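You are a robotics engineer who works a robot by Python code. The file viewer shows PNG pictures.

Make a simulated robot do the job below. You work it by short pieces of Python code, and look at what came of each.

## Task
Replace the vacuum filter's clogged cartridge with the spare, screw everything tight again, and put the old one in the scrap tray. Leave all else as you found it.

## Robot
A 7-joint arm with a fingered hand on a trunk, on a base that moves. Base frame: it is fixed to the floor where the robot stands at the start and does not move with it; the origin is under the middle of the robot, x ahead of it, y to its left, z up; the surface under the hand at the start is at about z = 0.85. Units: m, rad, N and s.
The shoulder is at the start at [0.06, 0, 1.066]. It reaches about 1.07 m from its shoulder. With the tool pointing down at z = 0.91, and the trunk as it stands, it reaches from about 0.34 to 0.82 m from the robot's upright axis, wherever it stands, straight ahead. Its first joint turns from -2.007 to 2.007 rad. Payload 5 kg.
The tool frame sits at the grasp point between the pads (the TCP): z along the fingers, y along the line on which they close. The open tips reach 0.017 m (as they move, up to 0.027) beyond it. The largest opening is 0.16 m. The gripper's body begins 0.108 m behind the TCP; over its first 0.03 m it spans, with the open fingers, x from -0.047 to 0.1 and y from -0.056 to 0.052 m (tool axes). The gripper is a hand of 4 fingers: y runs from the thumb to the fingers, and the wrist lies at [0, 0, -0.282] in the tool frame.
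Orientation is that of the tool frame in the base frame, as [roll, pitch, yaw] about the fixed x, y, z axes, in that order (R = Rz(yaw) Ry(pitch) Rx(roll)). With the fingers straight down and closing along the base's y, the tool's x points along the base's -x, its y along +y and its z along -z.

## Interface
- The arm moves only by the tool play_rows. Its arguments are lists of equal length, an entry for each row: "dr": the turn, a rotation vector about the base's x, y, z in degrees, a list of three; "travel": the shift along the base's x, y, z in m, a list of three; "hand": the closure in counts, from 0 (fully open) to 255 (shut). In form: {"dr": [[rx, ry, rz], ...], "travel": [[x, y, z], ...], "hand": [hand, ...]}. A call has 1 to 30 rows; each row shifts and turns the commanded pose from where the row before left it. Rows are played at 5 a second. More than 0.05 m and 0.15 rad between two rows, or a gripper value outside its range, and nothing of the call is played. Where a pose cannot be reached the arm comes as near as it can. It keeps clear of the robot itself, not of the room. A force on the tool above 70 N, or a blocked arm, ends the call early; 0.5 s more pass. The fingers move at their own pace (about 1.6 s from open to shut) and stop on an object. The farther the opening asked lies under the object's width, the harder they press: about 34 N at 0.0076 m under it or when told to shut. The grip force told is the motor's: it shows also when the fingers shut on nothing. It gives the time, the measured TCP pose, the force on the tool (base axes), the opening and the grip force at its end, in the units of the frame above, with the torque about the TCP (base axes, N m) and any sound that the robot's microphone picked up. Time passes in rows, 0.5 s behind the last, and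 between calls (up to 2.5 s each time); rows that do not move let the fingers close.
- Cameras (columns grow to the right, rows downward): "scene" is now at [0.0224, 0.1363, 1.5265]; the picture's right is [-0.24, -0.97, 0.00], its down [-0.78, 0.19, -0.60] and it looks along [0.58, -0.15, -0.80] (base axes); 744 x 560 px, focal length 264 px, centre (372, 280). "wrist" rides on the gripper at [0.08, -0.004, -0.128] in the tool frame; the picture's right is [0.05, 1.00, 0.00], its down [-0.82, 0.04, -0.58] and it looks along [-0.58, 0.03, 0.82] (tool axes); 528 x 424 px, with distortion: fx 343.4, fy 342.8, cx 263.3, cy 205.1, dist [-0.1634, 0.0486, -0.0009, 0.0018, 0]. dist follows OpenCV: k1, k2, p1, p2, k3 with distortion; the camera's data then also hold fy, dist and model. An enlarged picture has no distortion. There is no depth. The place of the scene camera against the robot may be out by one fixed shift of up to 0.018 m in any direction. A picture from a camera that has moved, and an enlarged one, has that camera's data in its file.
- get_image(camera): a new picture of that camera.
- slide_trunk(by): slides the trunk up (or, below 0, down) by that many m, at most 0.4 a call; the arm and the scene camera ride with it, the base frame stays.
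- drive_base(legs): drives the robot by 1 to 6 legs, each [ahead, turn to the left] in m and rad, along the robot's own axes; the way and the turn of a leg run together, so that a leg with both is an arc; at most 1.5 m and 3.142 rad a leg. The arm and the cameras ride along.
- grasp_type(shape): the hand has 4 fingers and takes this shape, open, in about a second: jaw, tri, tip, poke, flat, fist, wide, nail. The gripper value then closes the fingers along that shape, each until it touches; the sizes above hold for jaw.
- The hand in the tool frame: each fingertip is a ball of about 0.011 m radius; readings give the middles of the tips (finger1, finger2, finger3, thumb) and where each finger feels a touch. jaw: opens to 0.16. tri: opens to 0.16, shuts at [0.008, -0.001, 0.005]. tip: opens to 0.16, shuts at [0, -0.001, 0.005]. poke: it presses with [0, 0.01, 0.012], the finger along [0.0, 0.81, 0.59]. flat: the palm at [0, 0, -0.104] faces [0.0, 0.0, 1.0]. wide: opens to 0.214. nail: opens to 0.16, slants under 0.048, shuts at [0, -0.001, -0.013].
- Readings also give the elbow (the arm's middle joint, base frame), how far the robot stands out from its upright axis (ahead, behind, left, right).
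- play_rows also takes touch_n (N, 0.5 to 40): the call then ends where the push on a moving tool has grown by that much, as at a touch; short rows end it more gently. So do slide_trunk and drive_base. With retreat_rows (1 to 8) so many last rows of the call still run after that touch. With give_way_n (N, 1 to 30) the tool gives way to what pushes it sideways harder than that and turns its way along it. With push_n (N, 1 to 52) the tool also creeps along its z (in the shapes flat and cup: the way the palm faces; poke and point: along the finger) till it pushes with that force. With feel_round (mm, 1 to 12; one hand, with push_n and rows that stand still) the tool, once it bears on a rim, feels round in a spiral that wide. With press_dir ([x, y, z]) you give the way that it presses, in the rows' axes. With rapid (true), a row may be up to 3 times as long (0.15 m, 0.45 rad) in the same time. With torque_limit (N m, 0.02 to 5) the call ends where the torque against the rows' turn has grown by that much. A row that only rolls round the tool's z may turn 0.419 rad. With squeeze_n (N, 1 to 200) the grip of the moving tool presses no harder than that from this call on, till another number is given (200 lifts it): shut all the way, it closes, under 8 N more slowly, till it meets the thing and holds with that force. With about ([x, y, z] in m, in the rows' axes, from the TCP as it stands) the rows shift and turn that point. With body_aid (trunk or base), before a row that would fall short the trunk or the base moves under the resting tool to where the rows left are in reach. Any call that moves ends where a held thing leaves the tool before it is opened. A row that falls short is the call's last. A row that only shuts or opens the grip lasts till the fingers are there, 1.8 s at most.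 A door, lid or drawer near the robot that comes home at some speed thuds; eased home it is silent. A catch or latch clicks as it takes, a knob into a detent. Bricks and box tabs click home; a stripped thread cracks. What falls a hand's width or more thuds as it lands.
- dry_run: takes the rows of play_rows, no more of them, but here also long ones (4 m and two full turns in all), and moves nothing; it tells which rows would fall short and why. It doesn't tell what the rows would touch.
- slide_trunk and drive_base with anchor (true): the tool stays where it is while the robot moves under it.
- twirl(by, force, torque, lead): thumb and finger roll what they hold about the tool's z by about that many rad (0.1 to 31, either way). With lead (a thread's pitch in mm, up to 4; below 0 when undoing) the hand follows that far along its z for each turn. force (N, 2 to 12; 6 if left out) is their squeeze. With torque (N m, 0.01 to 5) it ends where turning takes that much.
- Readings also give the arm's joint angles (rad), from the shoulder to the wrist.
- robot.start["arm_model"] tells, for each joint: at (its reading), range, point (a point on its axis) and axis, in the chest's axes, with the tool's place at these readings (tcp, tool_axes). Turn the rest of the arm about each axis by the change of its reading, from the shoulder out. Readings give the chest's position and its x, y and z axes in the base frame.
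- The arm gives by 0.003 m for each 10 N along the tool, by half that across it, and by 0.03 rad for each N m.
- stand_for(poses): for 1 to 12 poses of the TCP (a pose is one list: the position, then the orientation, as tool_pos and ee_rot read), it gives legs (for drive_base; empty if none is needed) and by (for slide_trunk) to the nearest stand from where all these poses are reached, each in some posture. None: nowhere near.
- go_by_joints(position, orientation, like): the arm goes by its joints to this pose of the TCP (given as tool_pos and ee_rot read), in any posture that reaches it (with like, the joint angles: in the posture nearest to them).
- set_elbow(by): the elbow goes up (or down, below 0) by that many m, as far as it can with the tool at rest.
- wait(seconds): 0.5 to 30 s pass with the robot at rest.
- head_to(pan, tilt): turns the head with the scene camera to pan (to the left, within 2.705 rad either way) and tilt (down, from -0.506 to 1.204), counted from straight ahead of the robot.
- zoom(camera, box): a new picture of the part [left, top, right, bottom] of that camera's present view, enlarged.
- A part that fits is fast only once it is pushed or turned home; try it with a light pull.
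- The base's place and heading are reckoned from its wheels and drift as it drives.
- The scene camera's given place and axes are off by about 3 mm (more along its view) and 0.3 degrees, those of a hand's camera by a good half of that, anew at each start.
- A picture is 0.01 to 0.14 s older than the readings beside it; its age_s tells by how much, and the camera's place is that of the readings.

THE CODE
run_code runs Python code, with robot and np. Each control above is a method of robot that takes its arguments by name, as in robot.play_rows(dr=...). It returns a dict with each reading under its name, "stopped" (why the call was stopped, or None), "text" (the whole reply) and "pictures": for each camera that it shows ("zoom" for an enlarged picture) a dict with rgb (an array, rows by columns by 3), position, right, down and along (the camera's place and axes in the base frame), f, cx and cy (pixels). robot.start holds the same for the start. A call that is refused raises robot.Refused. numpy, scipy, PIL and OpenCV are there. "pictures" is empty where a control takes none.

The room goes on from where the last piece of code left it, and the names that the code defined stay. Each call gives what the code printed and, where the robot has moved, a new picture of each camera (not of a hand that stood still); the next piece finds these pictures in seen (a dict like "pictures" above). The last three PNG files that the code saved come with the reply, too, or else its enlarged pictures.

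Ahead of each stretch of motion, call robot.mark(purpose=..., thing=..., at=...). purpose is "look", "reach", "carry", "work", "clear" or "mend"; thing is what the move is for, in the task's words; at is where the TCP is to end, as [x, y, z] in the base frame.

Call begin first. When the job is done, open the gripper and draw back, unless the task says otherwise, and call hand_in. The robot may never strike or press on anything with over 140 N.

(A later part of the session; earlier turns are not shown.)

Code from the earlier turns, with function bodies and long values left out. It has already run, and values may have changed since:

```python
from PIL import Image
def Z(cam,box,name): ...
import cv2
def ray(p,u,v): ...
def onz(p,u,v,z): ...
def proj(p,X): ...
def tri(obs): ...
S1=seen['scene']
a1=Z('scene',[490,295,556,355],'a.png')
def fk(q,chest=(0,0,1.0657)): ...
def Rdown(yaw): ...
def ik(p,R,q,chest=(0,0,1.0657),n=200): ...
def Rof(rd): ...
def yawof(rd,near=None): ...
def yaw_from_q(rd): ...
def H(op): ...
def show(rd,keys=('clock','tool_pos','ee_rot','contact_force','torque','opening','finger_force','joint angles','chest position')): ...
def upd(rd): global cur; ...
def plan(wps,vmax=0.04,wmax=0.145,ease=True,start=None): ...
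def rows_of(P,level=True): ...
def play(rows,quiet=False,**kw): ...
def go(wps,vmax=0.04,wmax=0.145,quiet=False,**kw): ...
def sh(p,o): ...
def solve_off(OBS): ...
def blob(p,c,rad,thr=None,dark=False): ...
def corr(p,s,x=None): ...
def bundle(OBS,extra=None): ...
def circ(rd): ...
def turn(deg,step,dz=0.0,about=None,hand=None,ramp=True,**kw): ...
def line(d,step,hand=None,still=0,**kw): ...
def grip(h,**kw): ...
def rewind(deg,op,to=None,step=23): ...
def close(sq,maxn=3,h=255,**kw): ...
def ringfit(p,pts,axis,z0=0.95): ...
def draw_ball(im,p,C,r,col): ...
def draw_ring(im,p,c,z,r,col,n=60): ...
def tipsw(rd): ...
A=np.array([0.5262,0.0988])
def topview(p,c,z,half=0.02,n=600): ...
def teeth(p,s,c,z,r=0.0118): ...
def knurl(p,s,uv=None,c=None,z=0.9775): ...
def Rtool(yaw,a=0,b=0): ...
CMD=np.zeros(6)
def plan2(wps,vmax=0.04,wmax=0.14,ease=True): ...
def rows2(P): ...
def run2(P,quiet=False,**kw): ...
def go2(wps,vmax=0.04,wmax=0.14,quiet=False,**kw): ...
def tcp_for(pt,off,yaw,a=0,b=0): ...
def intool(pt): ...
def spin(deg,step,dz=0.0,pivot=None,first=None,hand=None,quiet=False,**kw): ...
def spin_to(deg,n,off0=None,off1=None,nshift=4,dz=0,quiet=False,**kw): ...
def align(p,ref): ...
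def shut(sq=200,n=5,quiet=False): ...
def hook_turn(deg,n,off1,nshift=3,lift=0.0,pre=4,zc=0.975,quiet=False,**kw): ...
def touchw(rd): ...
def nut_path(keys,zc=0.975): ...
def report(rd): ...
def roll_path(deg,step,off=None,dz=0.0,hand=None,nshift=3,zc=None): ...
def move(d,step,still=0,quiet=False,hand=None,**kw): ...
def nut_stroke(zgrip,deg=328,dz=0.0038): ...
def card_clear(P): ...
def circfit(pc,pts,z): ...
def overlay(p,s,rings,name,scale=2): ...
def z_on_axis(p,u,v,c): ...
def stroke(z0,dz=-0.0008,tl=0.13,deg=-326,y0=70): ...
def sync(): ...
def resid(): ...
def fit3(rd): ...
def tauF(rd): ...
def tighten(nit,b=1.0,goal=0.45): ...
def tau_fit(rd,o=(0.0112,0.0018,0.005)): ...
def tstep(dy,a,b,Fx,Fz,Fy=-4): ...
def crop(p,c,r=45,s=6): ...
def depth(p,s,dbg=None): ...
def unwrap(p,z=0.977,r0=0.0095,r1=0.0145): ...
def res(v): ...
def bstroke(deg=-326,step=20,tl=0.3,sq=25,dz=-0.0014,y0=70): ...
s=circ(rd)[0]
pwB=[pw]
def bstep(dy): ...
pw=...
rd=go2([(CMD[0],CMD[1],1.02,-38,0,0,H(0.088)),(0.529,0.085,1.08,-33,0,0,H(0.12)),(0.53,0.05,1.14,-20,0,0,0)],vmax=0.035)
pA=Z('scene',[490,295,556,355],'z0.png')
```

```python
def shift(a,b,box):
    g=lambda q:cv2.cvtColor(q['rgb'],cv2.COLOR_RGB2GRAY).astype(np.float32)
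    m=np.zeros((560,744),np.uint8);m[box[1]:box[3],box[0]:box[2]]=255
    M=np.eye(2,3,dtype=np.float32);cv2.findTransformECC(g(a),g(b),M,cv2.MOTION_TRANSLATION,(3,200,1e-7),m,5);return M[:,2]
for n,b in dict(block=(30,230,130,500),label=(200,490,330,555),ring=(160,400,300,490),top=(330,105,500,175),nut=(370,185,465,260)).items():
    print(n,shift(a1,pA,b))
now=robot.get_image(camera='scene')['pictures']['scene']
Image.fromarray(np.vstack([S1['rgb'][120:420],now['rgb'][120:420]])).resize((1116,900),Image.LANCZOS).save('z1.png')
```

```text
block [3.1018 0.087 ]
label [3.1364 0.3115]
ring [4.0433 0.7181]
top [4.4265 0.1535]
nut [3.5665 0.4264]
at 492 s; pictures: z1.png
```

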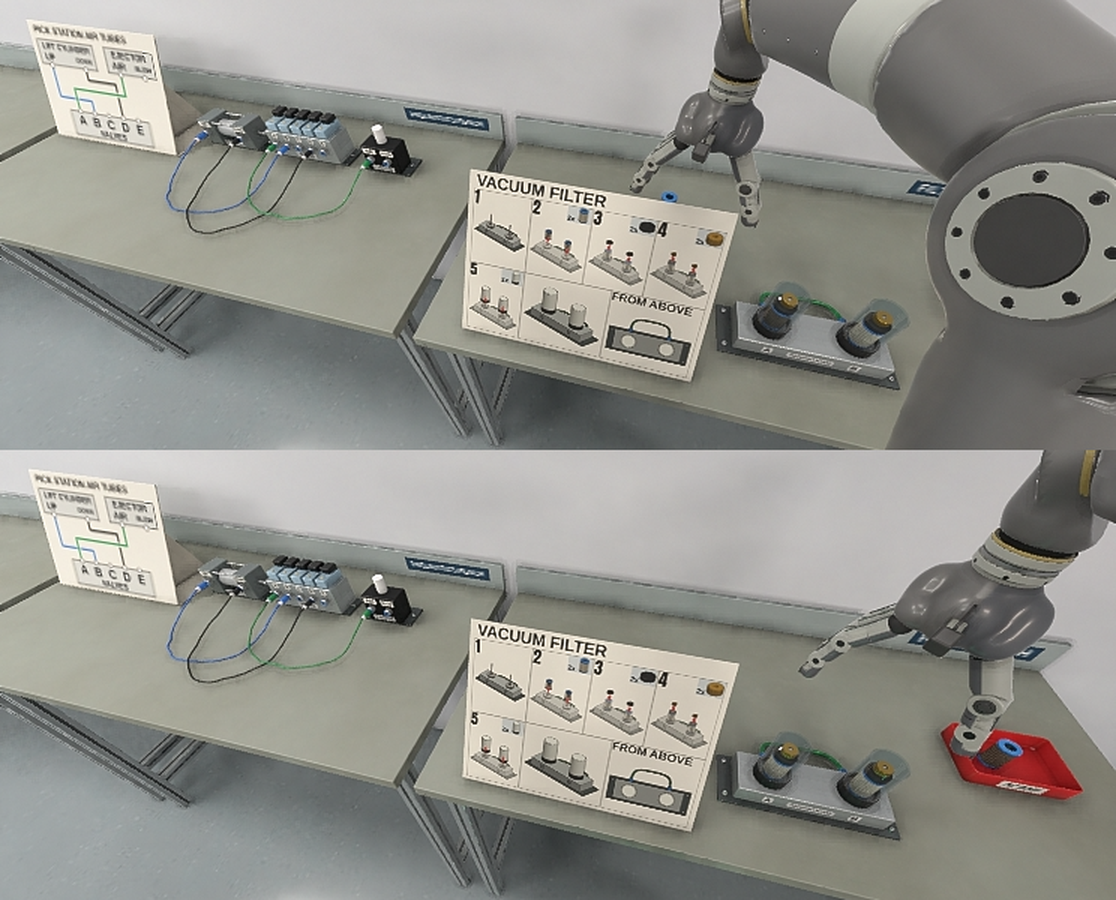

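Request:
hand_in()

```text
Handed in.
```

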